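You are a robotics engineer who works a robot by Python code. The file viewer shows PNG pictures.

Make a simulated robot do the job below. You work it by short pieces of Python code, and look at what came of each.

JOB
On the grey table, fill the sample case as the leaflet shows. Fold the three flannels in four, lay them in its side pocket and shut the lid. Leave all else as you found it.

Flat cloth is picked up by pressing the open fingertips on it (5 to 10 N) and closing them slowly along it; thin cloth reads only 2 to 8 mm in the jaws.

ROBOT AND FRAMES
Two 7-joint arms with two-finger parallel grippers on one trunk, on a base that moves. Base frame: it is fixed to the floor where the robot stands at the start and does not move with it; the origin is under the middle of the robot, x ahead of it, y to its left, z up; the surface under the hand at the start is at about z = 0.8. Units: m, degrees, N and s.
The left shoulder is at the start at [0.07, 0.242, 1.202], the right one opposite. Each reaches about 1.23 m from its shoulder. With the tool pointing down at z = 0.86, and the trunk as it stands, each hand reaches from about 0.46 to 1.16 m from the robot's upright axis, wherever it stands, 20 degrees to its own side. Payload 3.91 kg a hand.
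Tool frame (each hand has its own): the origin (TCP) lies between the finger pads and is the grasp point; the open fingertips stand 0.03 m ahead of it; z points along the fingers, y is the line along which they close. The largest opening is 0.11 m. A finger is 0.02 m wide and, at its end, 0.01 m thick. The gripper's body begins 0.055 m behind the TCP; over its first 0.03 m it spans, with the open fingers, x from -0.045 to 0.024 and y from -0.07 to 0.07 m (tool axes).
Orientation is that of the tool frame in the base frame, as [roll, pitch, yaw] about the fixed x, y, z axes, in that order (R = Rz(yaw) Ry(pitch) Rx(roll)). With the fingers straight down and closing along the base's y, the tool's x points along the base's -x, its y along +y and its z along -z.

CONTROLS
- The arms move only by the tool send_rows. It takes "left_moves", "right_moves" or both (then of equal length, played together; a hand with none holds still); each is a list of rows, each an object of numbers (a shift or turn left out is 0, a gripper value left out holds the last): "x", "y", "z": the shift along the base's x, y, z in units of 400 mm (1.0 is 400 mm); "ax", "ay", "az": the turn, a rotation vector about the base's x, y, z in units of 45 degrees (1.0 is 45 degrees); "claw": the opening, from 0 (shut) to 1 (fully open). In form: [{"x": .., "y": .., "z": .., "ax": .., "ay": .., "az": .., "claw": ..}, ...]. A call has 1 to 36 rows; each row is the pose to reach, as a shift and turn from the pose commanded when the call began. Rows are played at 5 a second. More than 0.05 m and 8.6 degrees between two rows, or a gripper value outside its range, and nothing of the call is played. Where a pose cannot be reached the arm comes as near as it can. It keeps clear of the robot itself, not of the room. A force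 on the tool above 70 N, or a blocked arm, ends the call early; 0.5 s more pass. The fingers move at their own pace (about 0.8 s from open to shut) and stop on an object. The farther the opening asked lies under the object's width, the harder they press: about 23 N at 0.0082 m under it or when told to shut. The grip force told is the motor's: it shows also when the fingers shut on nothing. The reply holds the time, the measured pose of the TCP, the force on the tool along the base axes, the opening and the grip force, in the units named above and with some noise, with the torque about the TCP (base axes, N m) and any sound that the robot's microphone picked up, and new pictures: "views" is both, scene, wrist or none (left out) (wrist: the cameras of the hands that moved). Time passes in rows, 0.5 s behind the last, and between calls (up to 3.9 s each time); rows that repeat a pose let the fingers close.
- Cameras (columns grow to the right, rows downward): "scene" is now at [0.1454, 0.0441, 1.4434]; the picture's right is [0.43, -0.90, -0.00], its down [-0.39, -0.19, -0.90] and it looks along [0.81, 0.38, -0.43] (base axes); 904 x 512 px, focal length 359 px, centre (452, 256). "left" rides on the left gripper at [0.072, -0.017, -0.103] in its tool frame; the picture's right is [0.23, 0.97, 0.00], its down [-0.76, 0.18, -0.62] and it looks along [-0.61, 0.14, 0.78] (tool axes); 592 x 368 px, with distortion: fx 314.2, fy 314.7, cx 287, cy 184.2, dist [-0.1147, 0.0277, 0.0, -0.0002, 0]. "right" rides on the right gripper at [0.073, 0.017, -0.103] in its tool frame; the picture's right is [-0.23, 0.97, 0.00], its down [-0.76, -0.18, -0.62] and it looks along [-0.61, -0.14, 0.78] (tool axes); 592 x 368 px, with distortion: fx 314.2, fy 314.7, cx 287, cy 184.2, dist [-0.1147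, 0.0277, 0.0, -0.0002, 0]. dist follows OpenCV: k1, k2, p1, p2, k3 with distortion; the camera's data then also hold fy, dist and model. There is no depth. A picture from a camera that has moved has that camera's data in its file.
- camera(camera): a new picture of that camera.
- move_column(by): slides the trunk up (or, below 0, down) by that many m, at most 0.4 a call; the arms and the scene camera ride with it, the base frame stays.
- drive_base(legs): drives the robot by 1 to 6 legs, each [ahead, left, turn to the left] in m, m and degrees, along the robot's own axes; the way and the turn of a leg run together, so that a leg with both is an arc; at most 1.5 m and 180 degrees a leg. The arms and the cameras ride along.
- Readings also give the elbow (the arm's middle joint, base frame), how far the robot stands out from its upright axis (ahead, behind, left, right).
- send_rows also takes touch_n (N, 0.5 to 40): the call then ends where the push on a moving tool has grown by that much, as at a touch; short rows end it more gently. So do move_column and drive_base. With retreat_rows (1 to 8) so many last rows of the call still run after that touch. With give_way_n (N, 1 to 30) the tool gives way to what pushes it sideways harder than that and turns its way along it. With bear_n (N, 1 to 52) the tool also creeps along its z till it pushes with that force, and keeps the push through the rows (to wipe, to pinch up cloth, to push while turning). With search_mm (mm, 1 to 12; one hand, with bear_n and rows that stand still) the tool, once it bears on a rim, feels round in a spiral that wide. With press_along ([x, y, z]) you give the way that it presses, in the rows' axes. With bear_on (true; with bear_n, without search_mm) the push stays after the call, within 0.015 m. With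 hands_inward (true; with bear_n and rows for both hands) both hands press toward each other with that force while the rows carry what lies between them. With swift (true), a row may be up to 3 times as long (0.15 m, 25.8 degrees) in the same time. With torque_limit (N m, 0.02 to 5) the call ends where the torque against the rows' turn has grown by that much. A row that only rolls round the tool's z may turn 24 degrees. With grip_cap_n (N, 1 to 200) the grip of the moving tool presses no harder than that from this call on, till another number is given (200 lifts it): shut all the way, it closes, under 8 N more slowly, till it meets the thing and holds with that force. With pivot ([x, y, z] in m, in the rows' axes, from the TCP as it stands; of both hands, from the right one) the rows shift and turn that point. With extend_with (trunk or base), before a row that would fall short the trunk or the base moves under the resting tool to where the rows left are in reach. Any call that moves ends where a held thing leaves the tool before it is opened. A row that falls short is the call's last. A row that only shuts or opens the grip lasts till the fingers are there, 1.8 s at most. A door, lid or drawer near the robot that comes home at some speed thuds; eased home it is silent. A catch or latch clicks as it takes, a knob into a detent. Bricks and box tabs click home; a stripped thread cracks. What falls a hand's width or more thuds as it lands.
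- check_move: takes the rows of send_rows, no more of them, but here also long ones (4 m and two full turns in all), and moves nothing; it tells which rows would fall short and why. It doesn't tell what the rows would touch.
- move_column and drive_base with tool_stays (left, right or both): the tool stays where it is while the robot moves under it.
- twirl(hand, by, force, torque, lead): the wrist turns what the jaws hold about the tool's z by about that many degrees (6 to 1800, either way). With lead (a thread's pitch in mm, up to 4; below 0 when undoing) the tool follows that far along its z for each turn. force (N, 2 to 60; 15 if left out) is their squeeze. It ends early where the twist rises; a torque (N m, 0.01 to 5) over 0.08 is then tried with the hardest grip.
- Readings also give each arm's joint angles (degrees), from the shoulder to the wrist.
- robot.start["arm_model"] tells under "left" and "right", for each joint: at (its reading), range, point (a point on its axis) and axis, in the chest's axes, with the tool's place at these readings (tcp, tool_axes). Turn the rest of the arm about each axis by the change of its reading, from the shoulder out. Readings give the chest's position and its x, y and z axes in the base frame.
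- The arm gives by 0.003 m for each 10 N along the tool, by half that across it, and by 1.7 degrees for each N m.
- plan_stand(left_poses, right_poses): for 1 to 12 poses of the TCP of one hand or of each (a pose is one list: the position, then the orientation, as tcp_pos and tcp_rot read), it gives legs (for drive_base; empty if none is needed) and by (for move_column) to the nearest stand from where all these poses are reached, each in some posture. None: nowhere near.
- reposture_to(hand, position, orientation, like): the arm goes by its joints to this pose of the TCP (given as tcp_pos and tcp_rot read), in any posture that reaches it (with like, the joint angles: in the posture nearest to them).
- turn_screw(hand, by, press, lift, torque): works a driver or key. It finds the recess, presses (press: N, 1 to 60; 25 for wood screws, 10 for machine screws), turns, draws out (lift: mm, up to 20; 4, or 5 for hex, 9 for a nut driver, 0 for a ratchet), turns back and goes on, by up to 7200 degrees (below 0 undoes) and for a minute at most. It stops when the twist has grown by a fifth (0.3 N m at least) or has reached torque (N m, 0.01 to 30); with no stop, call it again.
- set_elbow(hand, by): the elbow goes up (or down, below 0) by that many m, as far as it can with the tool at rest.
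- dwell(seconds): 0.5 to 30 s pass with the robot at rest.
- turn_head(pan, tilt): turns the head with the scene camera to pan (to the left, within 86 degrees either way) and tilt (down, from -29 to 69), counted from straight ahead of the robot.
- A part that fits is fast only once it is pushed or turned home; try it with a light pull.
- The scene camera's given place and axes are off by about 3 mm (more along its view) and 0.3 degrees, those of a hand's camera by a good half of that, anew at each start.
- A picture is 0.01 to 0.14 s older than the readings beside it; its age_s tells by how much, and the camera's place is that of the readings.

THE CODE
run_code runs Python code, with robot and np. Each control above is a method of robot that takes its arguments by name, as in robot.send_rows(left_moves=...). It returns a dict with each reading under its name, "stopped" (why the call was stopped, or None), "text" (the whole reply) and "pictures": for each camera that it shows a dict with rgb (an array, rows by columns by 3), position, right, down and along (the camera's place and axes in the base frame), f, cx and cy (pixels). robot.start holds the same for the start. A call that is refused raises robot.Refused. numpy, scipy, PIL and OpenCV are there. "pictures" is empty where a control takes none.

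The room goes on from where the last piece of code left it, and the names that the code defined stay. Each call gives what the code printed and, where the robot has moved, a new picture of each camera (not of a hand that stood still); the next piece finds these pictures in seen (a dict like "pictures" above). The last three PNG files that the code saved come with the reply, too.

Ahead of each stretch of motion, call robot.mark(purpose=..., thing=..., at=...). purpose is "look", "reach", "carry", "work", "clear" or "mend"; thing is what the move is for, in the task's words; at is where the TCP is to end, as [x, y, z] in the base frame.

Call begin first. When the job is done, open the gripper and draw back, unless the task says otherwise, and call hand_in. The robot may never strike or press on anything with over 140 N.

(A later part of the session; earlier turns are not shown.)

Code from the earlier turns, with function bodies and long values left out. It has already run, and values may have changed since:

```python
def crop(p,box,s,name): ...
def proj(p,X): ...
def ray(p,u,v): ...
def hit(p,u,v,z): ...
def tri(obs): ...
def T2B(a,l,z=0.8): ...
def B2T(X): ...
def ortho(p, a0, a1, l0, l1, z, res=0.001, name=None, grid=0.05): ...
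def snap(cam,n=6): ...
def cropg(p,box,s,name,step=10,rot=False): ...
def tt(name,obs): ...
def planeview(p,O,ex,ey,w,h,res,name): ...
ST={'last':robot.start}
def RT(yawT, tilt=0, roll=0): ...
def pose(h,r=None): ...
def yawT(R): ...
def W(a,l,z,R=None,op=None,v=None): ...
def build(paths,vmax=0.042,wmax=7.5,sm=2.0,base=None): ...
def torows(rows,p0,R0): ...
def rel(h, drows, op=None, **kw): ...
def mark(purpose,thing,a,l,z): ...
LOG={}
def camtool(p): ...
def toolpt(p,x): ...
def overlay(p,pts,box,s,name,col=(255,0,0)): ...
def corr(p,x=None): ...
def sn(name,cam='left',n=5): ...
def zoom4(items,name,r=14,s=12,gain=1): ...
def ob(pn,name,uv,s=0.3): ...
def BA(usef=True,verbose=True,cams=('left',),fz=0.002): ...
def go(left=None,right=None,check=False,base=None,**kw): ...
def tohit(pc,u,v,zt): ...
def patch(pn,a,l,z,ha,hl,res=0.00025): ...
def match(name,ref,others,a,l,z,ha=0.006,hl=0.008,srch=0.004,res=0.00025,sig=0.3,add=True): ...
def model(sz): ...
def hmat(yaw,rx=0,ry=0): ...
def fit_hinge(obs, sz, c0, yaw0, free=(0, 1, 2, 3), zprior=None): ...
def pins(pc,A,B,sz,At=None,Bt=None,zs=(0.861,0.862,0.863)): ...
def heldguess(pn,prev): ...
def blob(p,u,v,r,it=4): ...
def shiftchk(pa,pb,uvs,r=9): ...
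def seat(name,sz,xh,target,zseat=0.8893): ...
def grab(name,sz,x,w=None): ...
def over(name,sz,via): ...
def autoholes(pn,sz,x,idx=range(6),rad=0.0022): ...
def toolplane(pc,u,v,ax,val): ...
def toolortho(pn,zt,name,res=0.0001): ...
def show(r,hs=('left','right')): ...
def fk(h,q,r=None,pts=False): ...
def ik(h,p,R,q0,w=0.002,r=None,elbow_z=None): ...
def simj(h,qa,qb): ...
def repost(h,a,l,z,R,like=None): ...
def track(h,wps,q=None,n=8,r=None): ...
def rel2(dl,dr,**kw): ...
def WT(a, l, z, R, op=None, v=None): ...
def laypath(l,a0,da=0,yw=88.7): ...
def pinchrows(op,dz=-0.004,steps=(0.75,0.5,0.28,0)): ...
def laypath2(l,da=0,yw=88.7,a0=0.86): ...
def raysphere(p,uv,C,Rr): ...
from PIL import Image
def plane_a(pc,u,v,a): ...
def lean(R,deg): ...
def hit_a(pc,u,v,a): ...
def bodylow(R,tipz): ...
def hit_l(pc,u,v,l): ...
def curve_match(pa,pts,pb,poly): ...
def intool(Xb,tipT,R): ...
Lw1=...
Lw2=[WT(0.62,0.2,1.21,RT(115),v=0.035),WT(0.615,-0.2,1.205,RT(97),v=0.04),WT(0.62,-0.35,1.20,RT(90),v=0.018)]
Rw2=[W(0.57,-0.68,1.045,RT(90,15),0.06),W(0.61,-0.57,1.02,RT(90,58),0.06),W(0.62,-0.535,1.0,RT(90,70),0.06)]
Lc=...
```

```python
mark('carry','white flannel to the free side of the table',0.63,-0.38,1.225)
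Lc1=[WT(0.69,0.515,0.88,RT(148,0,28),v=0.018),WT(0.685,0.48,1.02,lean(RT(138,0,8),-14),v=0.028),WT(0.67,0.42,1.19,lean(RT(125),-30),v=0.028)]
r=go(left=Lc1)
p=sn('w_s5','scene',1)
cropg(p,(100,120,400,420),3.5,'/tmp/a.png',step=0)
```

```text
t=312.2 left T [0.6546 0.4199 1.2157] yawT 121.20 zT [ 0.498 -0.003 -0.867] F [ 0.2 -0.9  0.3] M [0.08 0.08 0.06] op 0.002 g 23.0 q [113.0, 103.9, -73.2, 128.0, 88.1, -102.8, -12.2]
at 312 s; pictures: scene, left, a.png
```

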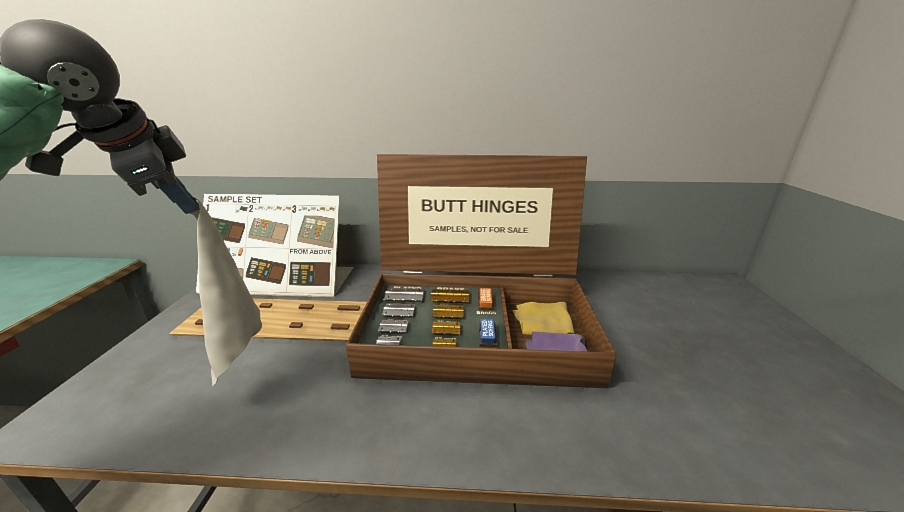

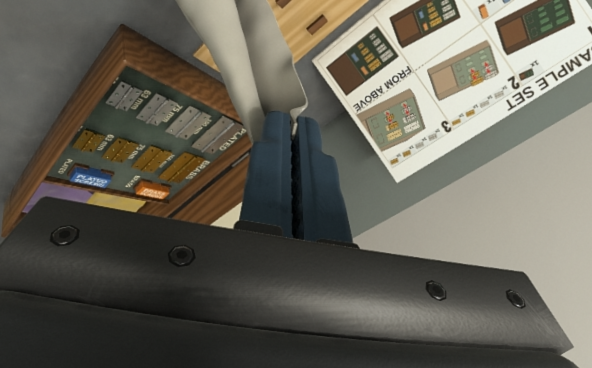

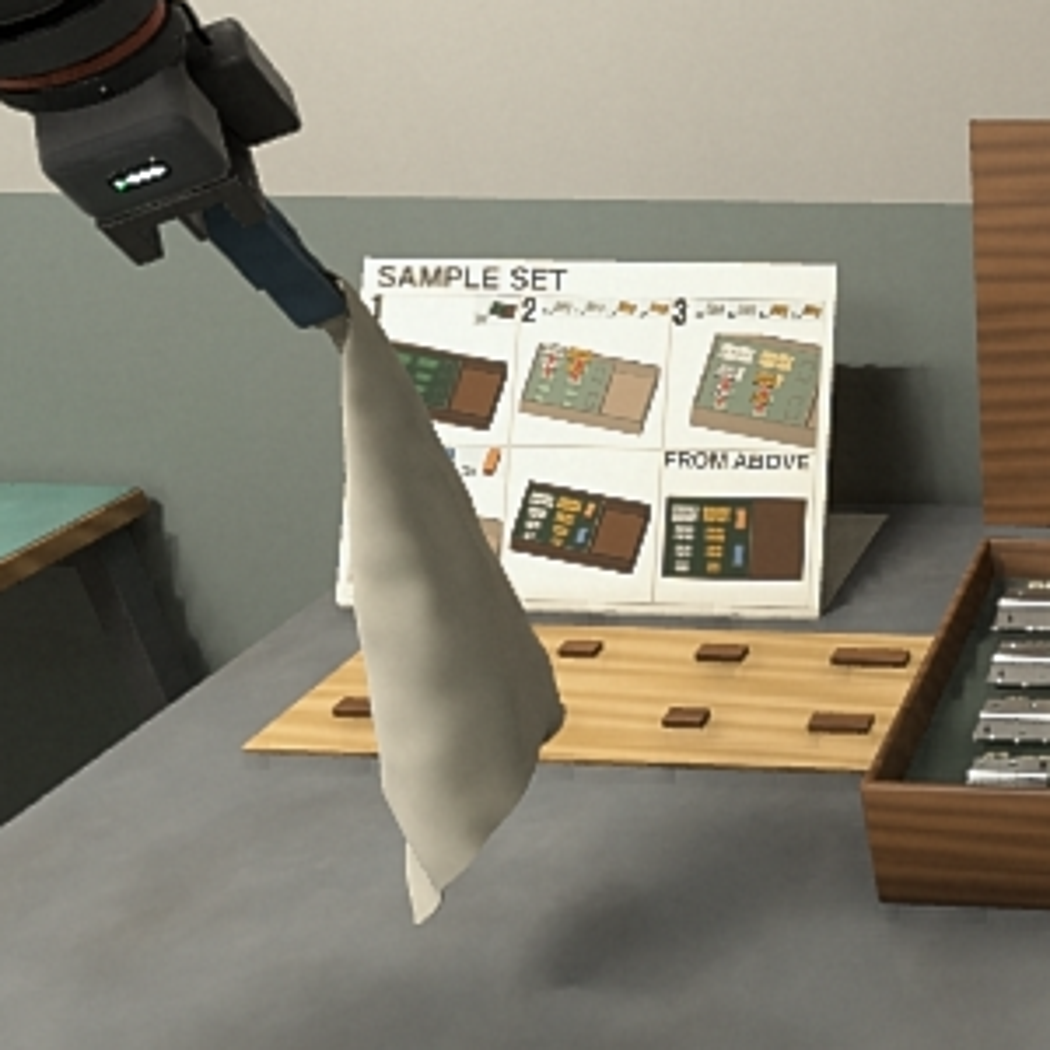

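```python
Lc2=[WT(0.645,0.2,1.205,lean(RT(115),-31),v=0.035),WT(0.625,-0.15,1.205,lean(RT(99),-21),v=0.04),WT(0.63,-0.38,1.20,lean(RT(90),-4),v=0.02)]
Rc2=[W(0.555,-0.70,1.05,RT(90,5),0.06),W(0.60,-0.635,1.025,RT(90,42),0.06),W(0.63,-0.585,1.0,RT(90,70),0.06)]
track('left',Lc2)
r=go(left=Lc2,right=Rc2,check=True)
if 'every row is in reach' in r['text']:
    r=go(left=Lc2,right=Rc2)
    r=robot.dwell(seconds=2.5); ST['last']=r
    p=sn('w_s6','scene',1); pl=sn('w_l6','left',1); pr=sn('w_r6','right',1)
    cropg(p,(600,170,880,420),4.5,'/tmp/a.png',step=20)
    cropg(pr,(100,0,500,260),3,'/tmp/b.png',step=20)
    cropg(pl,(140,0,440,240),3,'/tmp/c.png',step=20)
```

```text
left [0.6295 0.2    1.2307] yaw 112 [ 112.   81.  -74.  135.   89. -107.    7.] err 0.0 elbowT [0.451  0.6453 1.1796]
left [ 0.6142 -0.15    1.233 ] yaw 98 [ 110.   39.  -79.  118.   95. -107.   20.] err 0.0 elbowT [0.6537 0.3234 1.2882]
left [ 0.6279 -0.38    1.2299] yaw 90 [ 106.   15.  -79.   89.  102. -106.    9.] err 0.0 elbowT [0.6627 0.0986 1.2809]
29 rows every row is in reach
t=323.3 left T [ 0.6284 -0.3804  1.2297] yawT 90.00 zT [ 0.07  -0.003 -0.998] F [ 0.5 -0.3  0.1] M [0.03 0.04 0.02] op 0.002 g 22.9 q [111.1, 16.3, -84.0, 91.1, 106.3, -101.2, 9.6]
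t=323.3 right T [ 0.6296 -0.5872  0.9991] yawT 89.50 zT [-0.001  0.939 -0.344] F [ 1.5 -0.1  1.2] M [-0.14  0.07  0.21] op 0.0585 g 0.0 q [86.0, 55.4, -89.3, 83.7, -22.3, 83.4, -90.9]
at 326 s; pictures: scene, right, left, a.png, b.png, c.png
```

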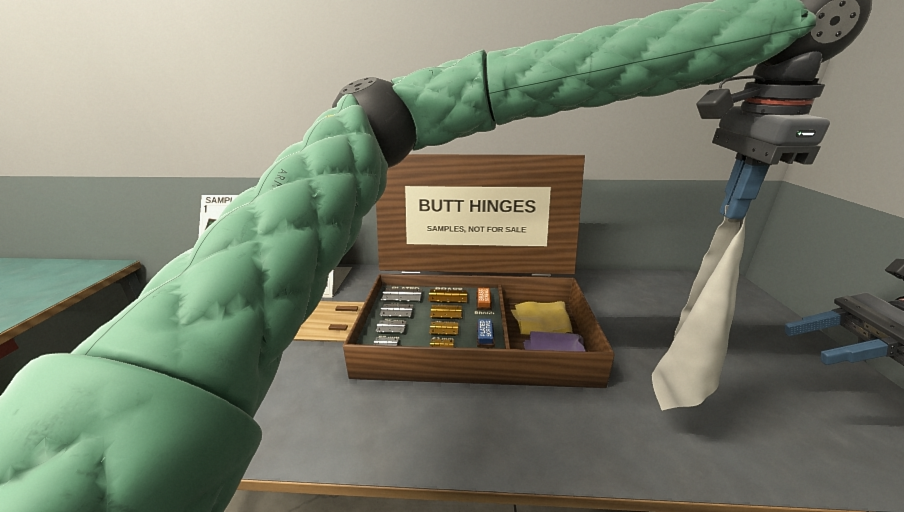

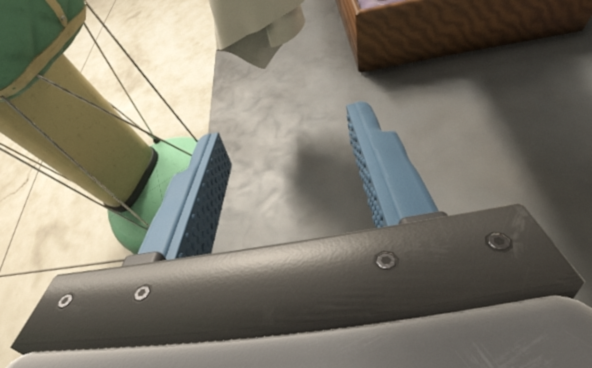

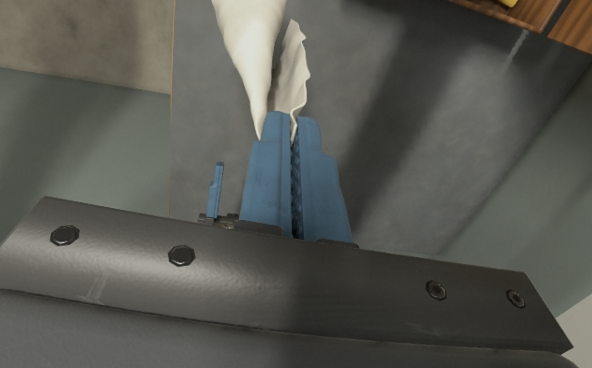

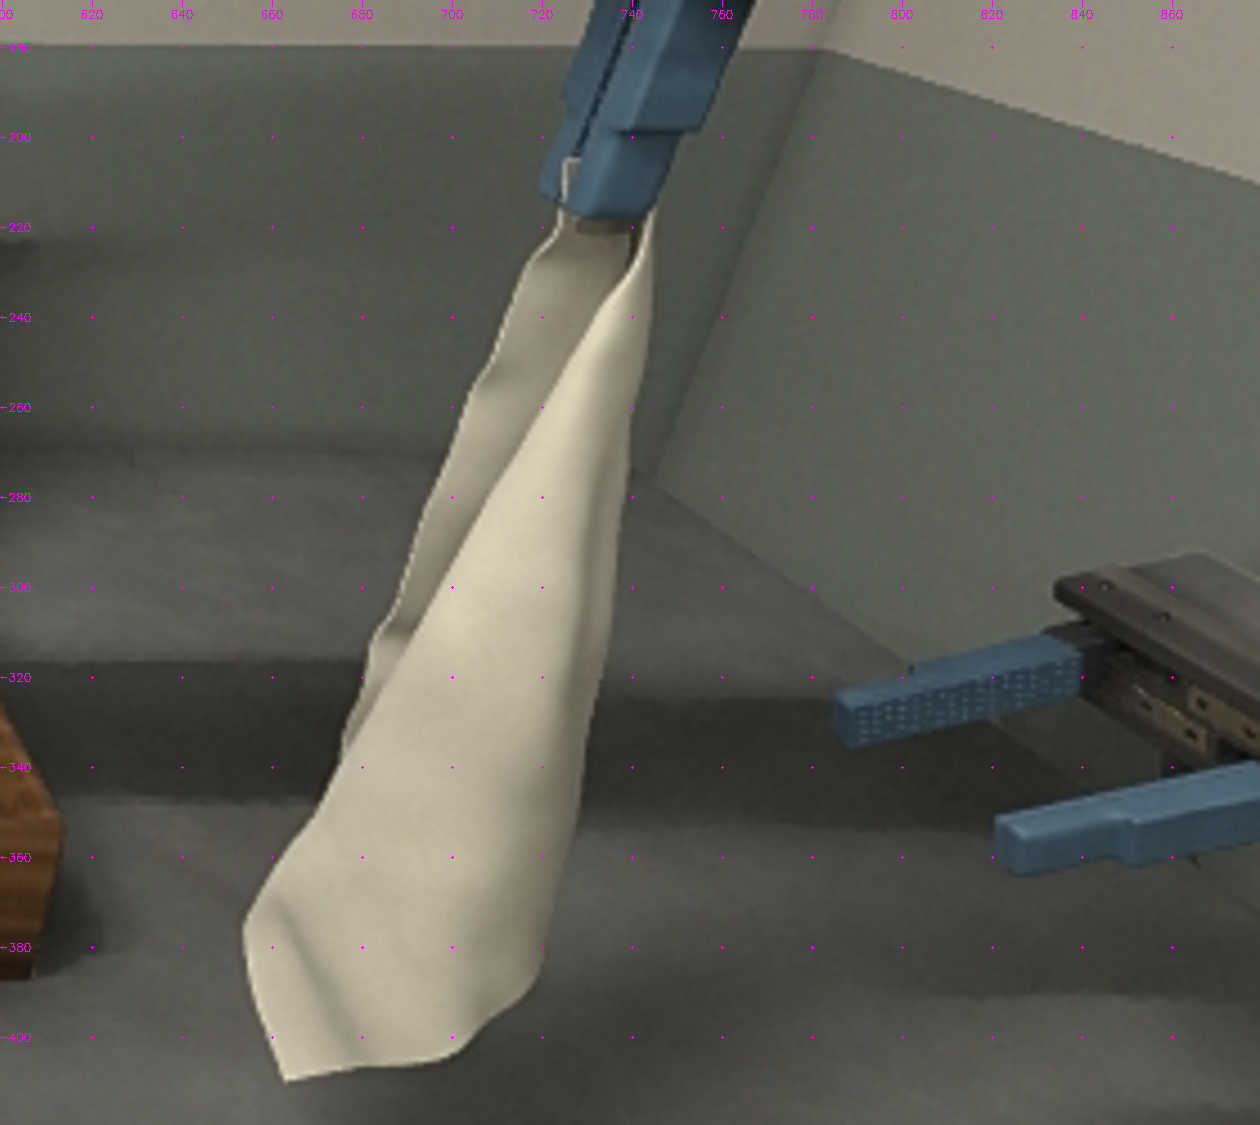

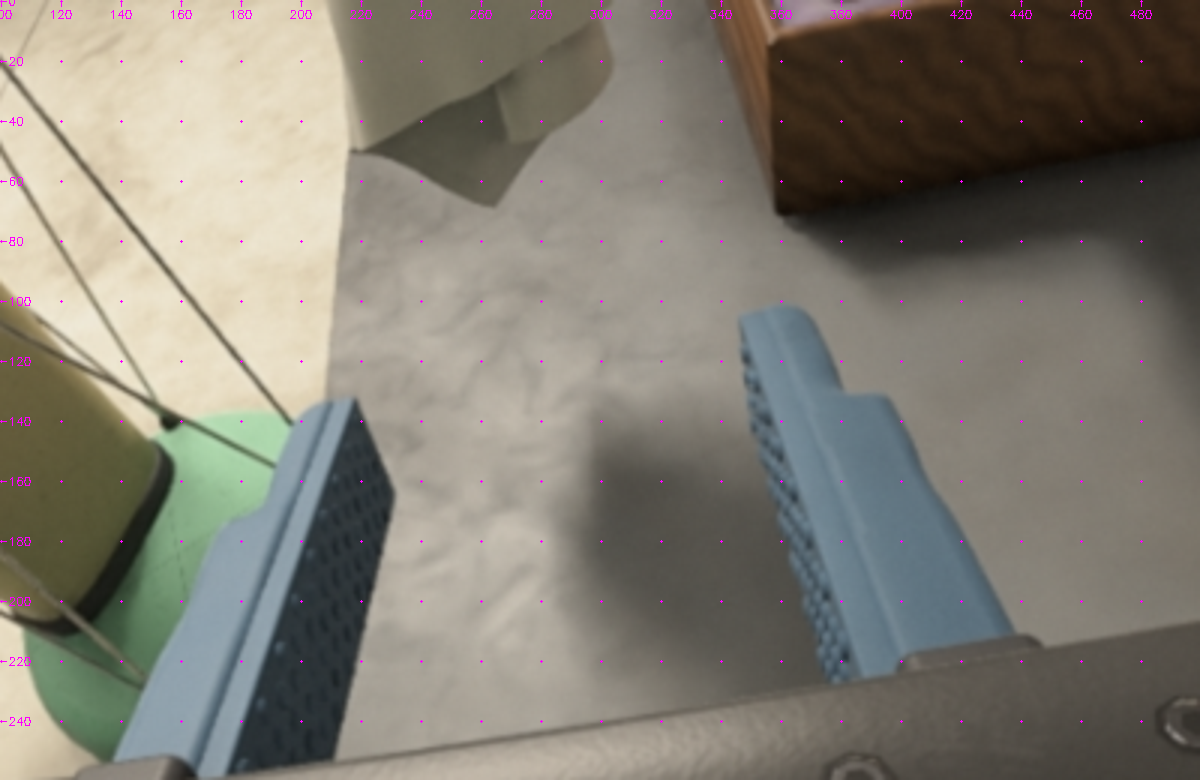

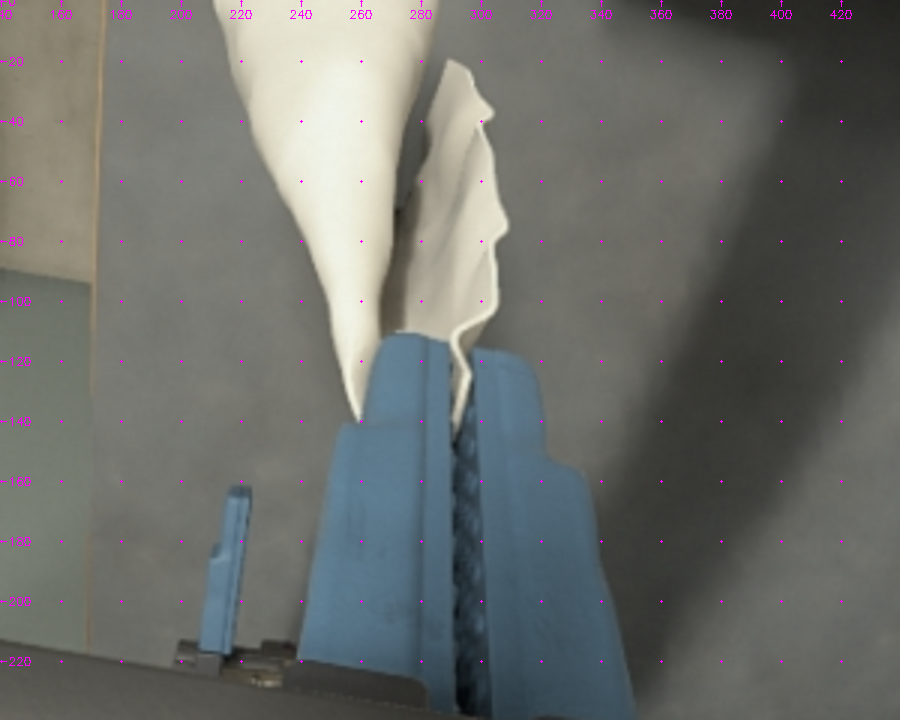

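```python
ps=corr(LOG['w_s6']); pr=corr(LOG['w_r6']); pl=corr(LOG['w_l6'])
X,e=tri([(ps,663,409.5),(pr,265,68)]); print('bottom',B2T(X),e)
P,R=pose('left'); G=P+R.apply([0.009,0,0.017]); print('grip corner',B2T(G),np.linalg.norm(X-G))
X,e=tri([(ps,719,386),(pr,218,50)]); print('hem',B2T(X),e,np.linalg.norm(X-G))
print('C1',raysphere(pl,(290,20),G,0.255))
print('C2?',raysphere(pr,(298,8),G,0.25))
print('x',raysphere(pr,(270,47),G,0.30))
g=np.clip((LOG['w_r6']['rgb'].astype(float)-50)*2.2,0,255).astype(np.uint8)
cropg(g,(195,0,325,80),9,'/tmp/b.png',step=10)
```

```text
bottom [ 0.5937 -0.3513  0.8737] [array([0.1, 0.2]), array([ 0.1, -0.2])]
grip corner [ 0.6293 -0.3714  1.213 ] 0.34176836382417025
hem [ 0.5708 -0.4074  0.9486] [array([1.8, 1.9]), array([ 2.2, -2.8])] 0.27321178119953904
C1 (array([ 0.5901, -0.2888,  1.4511]), array([ 0.6478, -0.3756,  0.9587]), np.float64(0.04132251488202384))
C2? (array([ 0.6457, -0.5585,  1.048 ]), array([ 0.6452, -0.4086,  0.9663]), np.float64(0.23497351076680972))
x (array([ 0.6445, -0.6466,  1.0946]), array([ 0.6092, -0.3734,  0.9137]), np.float64(0.2506980670917381))
at 326 s; pictures: b.png
```

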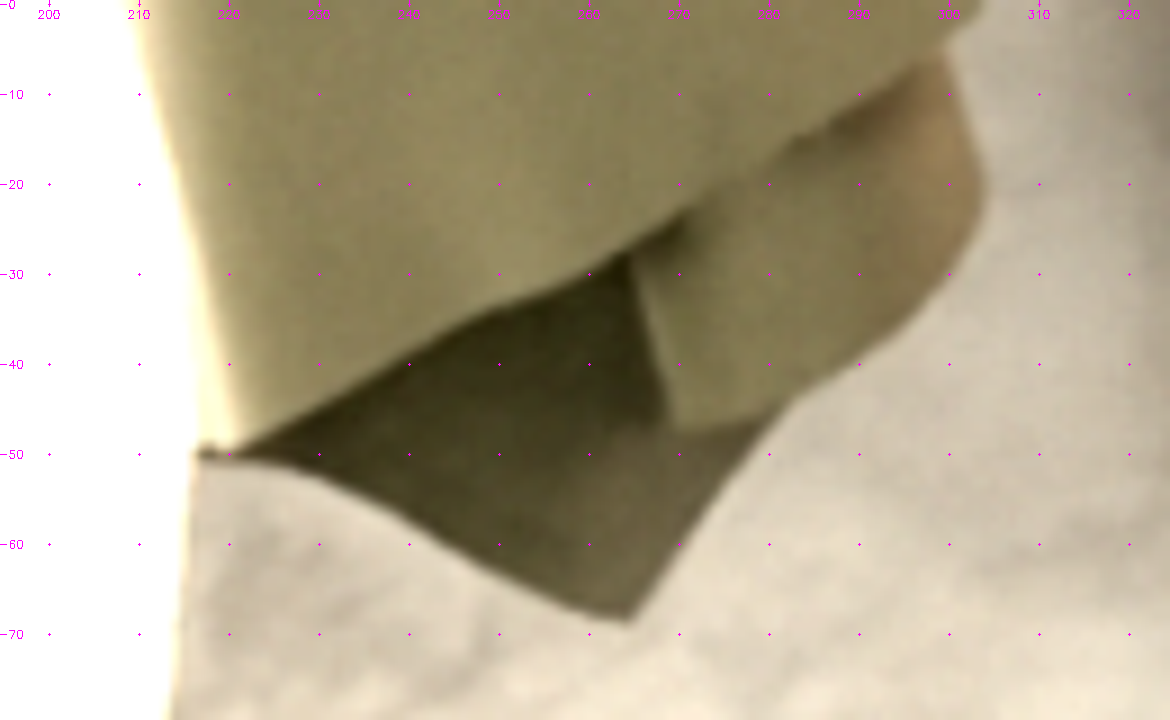

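```python
mark('reach','white flannel: the neighbouring corner',0.605,-0.43,0.975)
Lc3=[WT(0.635,-0.385,1.21,lean(RT(5),-4),v=0.02)]
Rc3=[W(0.612,-0.53,0.99,RT(90,70),0.045)]
r=go(left=Lc3,right=Rc3,check=True)
if 'every row is in reach' in r['text']:
    r=go(left=Lc3,right=Rc3)
    r=robot.dwell(seconds=2.5); ST['last']=r
    p=sn('w_s7','scene',1); pl=sn('w_l7','left',1); pr=sn('w_r7','right',1)
    cropg(p,(620,170,880,420),4.5,'/tmp/a.png',step=20)
    cropg(pr,(140,0,420,200),4,'/tmp/b.png',step=20)
    cropg(pl,(140,0,440,240),3,'/tmp/c.png',step=20)
```

```text
14 rows every row is in reach
t=329.6 left T [ 0.6326 -0.385   1.2397] yawT 5.10 zT [ 0.068  0.003 -0.998] F [ 0.2 -0.4 -0.2] M [0.04 0.01 0.03] op 0.002 g 22.9 q [113.0, 15.7, -85.8, 89.2, 107.9, -100.7, -76.8]
t=329.6 right T [ 0.6115 -0.53    0.9904] yawT 89.30 zT [-0.001  0.941 -0.339] F [ 1.7 -0.1  1.3] M [-0.14  0.08  0.23] op 0.0455 g 0.1 q [85.5, 56.7, -89.9, 91.8, -22.6, 76.7, -89.2]
at 332 s; pictures: scene, right, left, a.png, b.png, c.png
```

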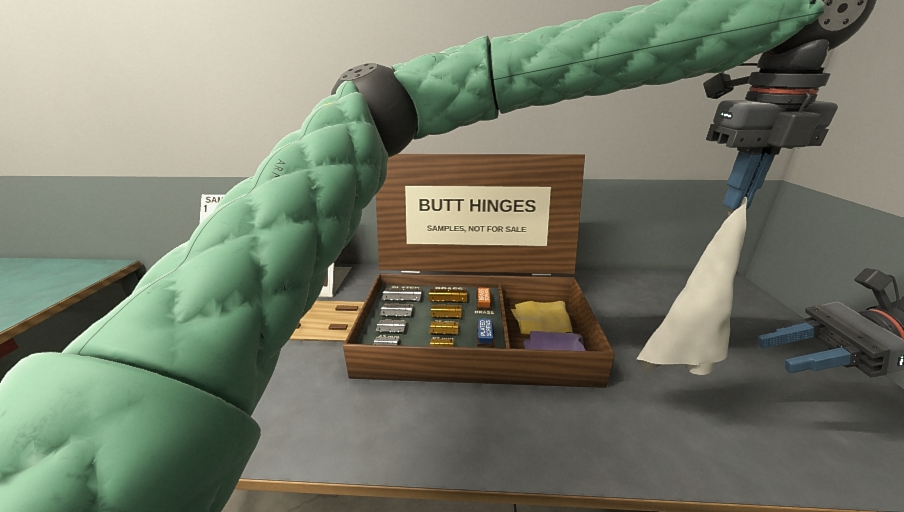

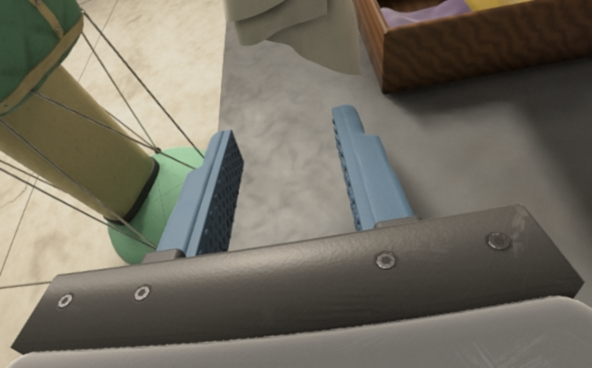

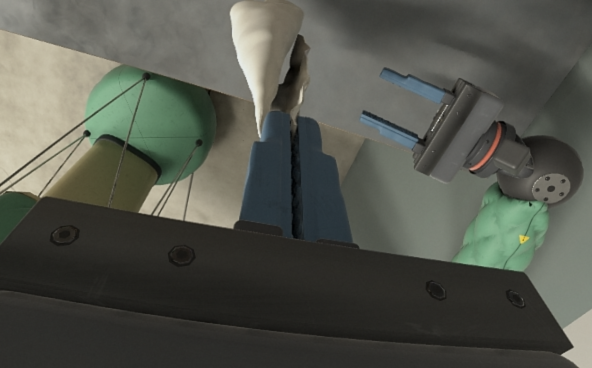

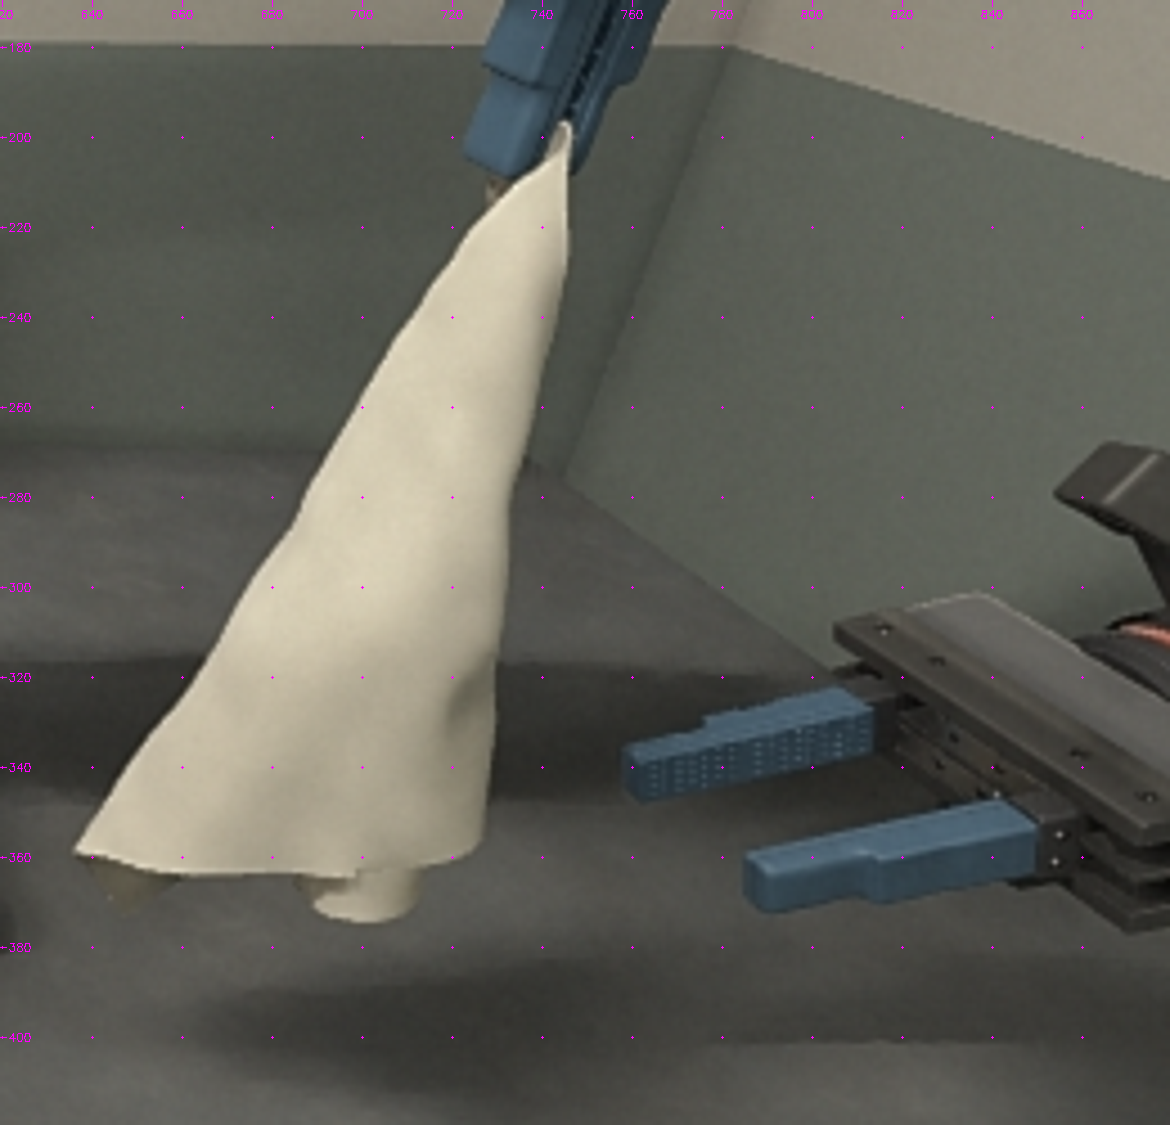

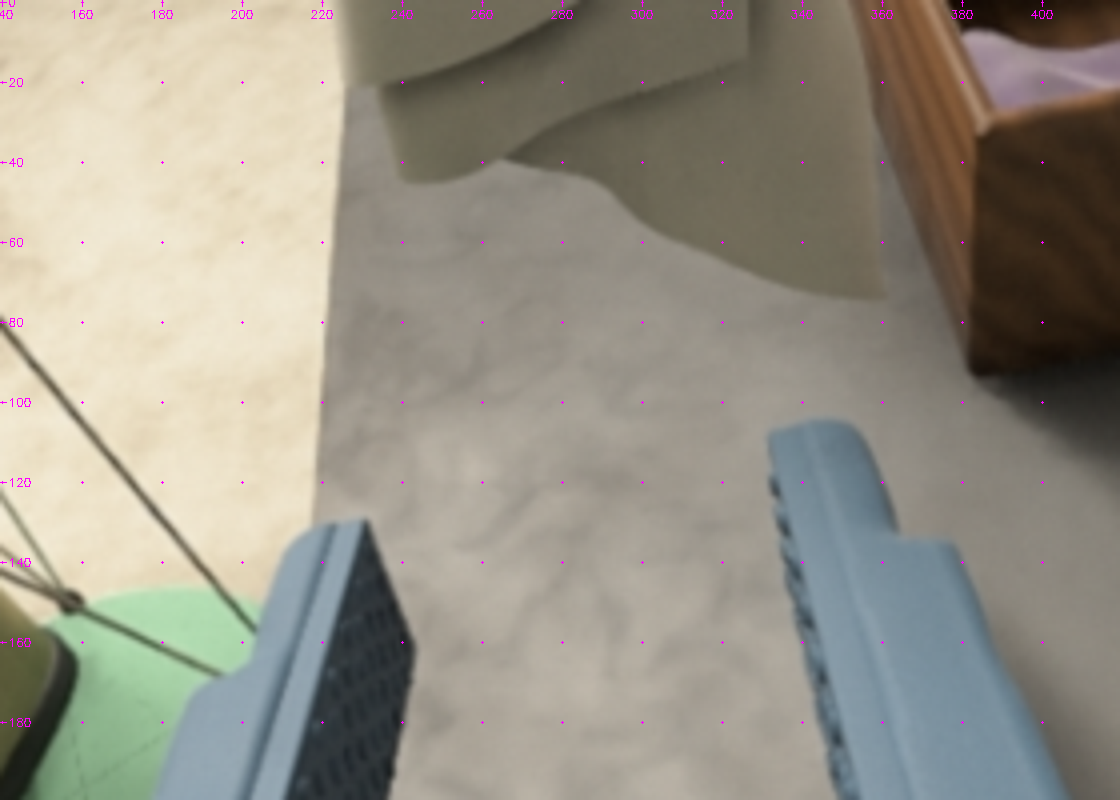

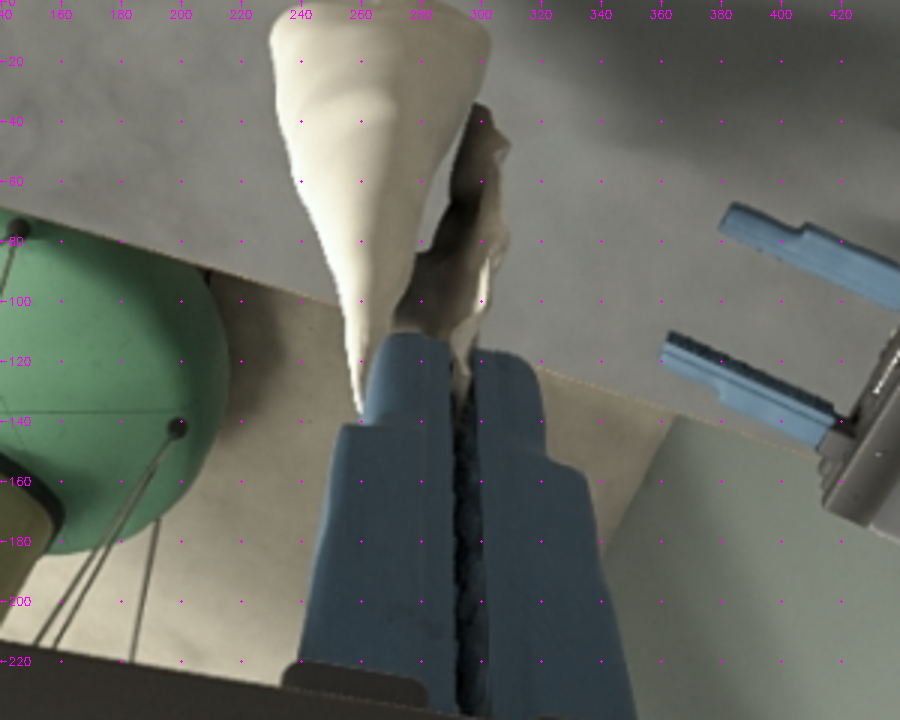

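```python
Lc4=[WT(0.635,-0.385,1.21,lean(RT(-70),-4),v=0.02)]
Rc4=[W(0.62,-0.505,0.985,RT(102,88),0.032)]
track('left',Lc4); track('right',Rc4)
r=go(left=Lc4,right=Rc4,check=True)
if 'every row is in reach' in r['text']:
    r=go(left=Lc4,right=Rc4)
    r=robot.dwell(seconds=2.5); ST['last']=r
    p=sn('w_s8','scene',1); pl=sn('w_l8','left',1); pr=sn('w_r8','right',1)
    cropg(p,(620,170,880,420),4.5,'/tmp/a.png',step=20)
    cropg(pr,(140,0,420,200),4,'/tmp/b.png',step=20)
    cropg(pl,(140,0,440,240),3,'/tmp/c.png',step=20)
```

```text
left [ 0.6329 -0.385   1.2399] yaw 290 [ 108.   15.  -80.   88.  103. -105. -152.] err 0.0 elbowT [0.662  0.0954 1.2952]
right [ 0.62  -0.505  0.985] yaw 102 [ 79.  49. -87.  84.  -9.  90. -96.] err 0.0 elbowT [ 0.1666 -0.7581  1.0472]
12 rows every row is in reach
t=334.9 left T [ 0.6328 -0.3857  1.24  ] yawT 289.80 zT [ 0.067 -0.    -0.998] F [ 0.5 -0.1  0. ] M [0.   0.06 0.04] op 0.002 g 23.2 q [110.5, 15.4, -82.4, 89.2, 105.6, -103.1, -151.1]
t=334.9 right T [ 0.6202 -0.5053  0.9848] yawT 94.20 zT [-0.204  0.978 -0.038] F [1.7 0.5 2. ] M [-0.25 -0.05  0.25] op 0.0335 g 0.0 q [79.4, 50.7, -87.1, 85.5, -8.9, 89.1, -95.9]
at 338 s; pictures: scene, right, left, a.png, b.png, c.png
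```

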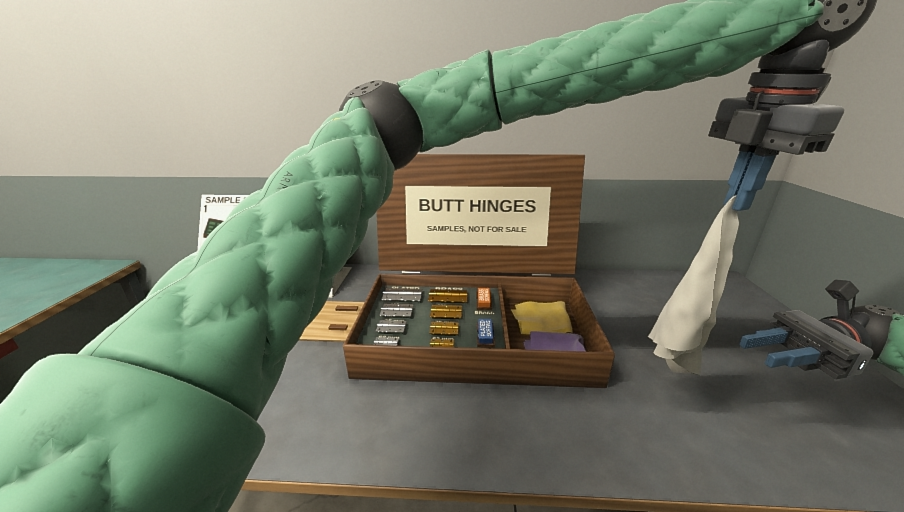

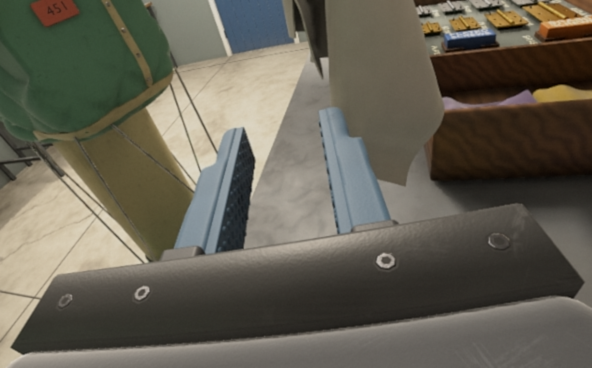

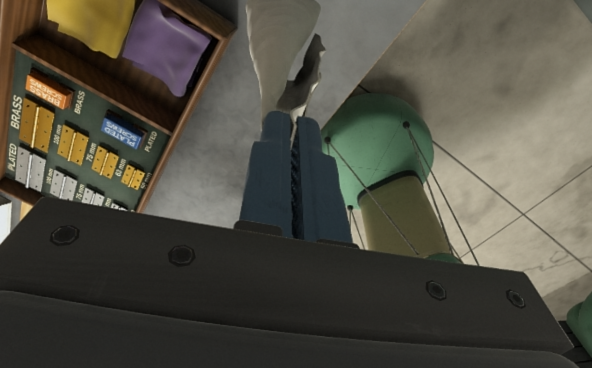

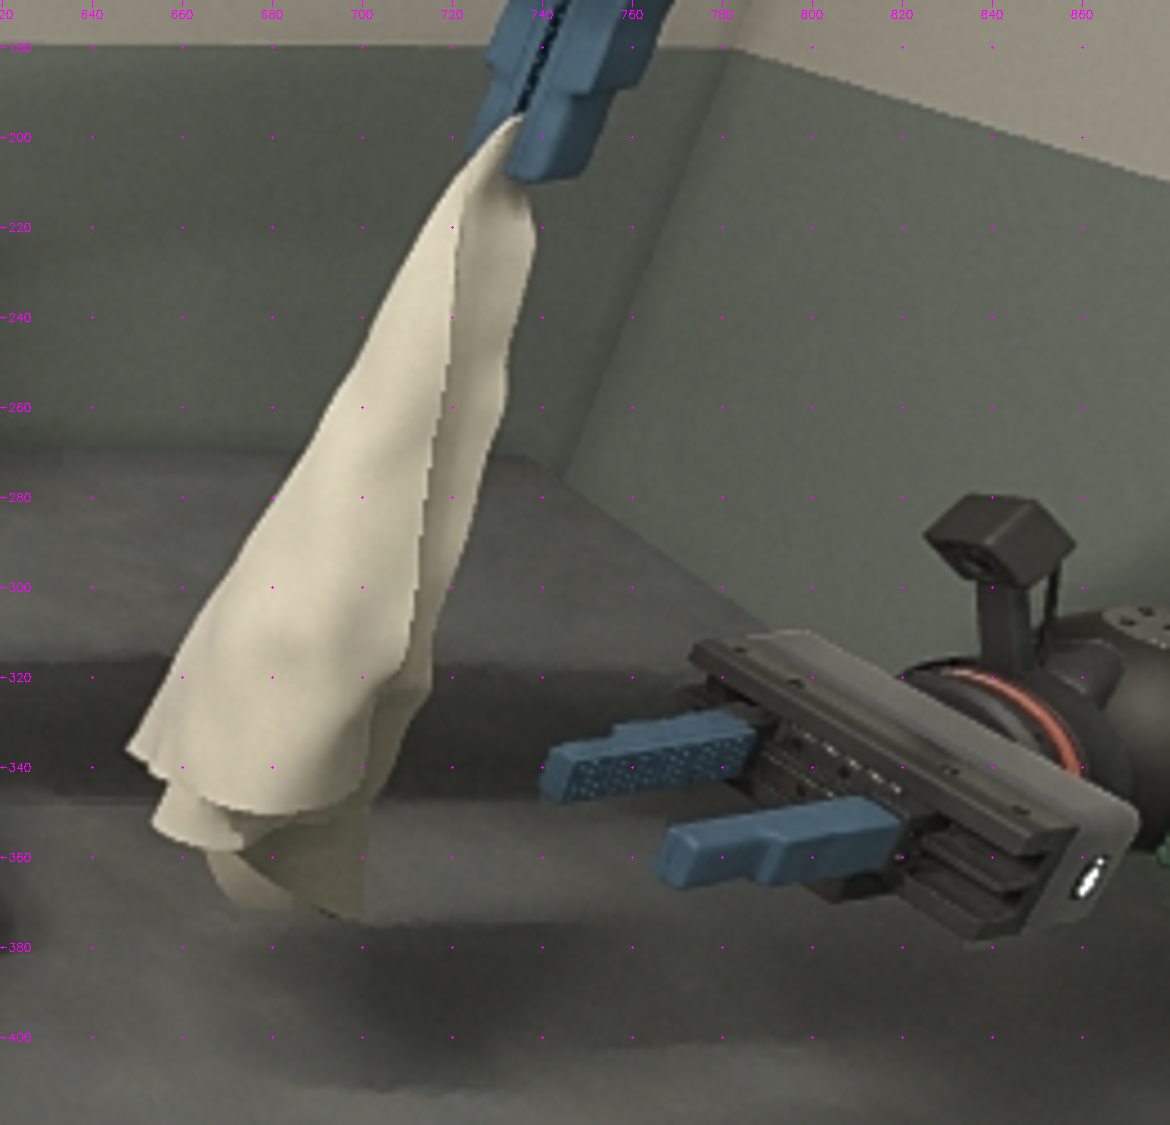

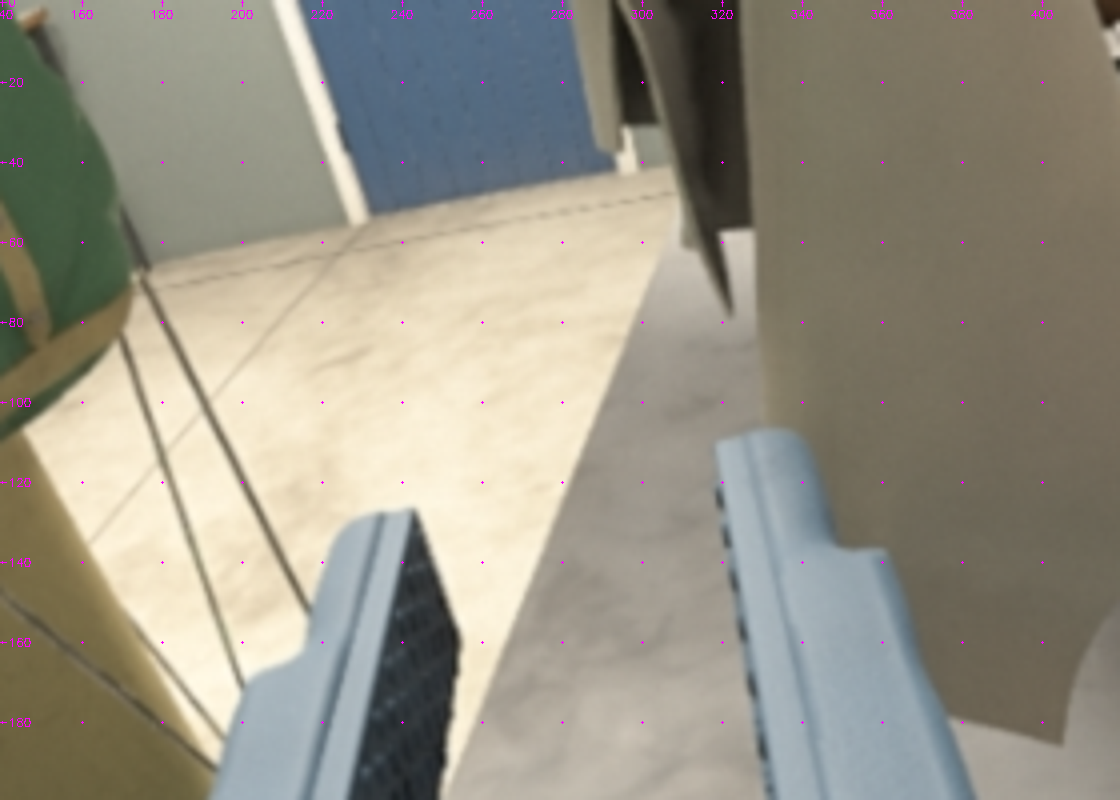

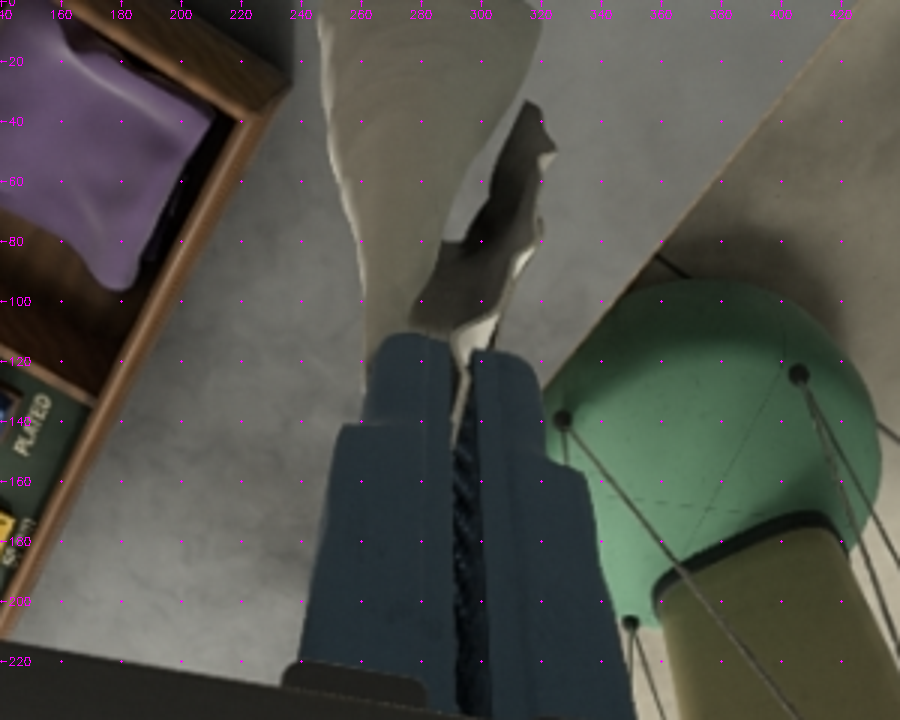

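```python
ps=corr(LOG['w_s8']); pr=corr(LOG['w_r8']); pl=corr(LOG['w_l8'])
P,R=pose('left'); G=P+R.apply([0.009,0,0.017]); print('grip corner',B2T(G))
def T3(*o):
    X,e=tri(list(o)); print(np.round(B2T(X),4),e,round(np.linalg.norm(X-G),3)); return X
C1=T3((pr,323,79),(pl,316,33)); print(proj(ps,C1))
C2=T3((pr,295,37),(ps,700,344)); print(proj(pl,C2))
Cb=T3((pr,405,185),(ps,700,373))
g=np.clip((LOG['w_r8']['rgb'].astype(float)-20)*1.8,0,255).astype(np.uint8)
cropg(g,(260,0,350,100),10,'/tmp/b.png',step=10)
g=np.clip((LOG['w_s8']['rgb'].astype(float)-80)*1.9,0,255).astype(np.uint8)
cropg(g,(640,270,740,380),10,'/tmp/a.png',step=10)
print({k:(v if np.size(v)<2 else None) for k,v in LOG['w_s8'].items() if k in('age_s',)})
```

```text
grip corner [ 0.637  -0.394   1.2233]
[ 0.6211 -0.3955  0.9742] [array([ 0.6, -0.1]), array([0.3, 0.2])] 0.25
[698.8553 351.8226]
[ 0.605  -0.381   1.0017] [array([ 0.8, -1.1]), array([0.3, 0.5])] 0.224
[321.1503  59.1413]
[ 0.6642 -0.4354  0.9014] [array([-10.4,   8.9]), array([-3.7, -5. ])] 0.326
{'age_s': 0.028}
at 338 s; pictures: b.png, a.png
```

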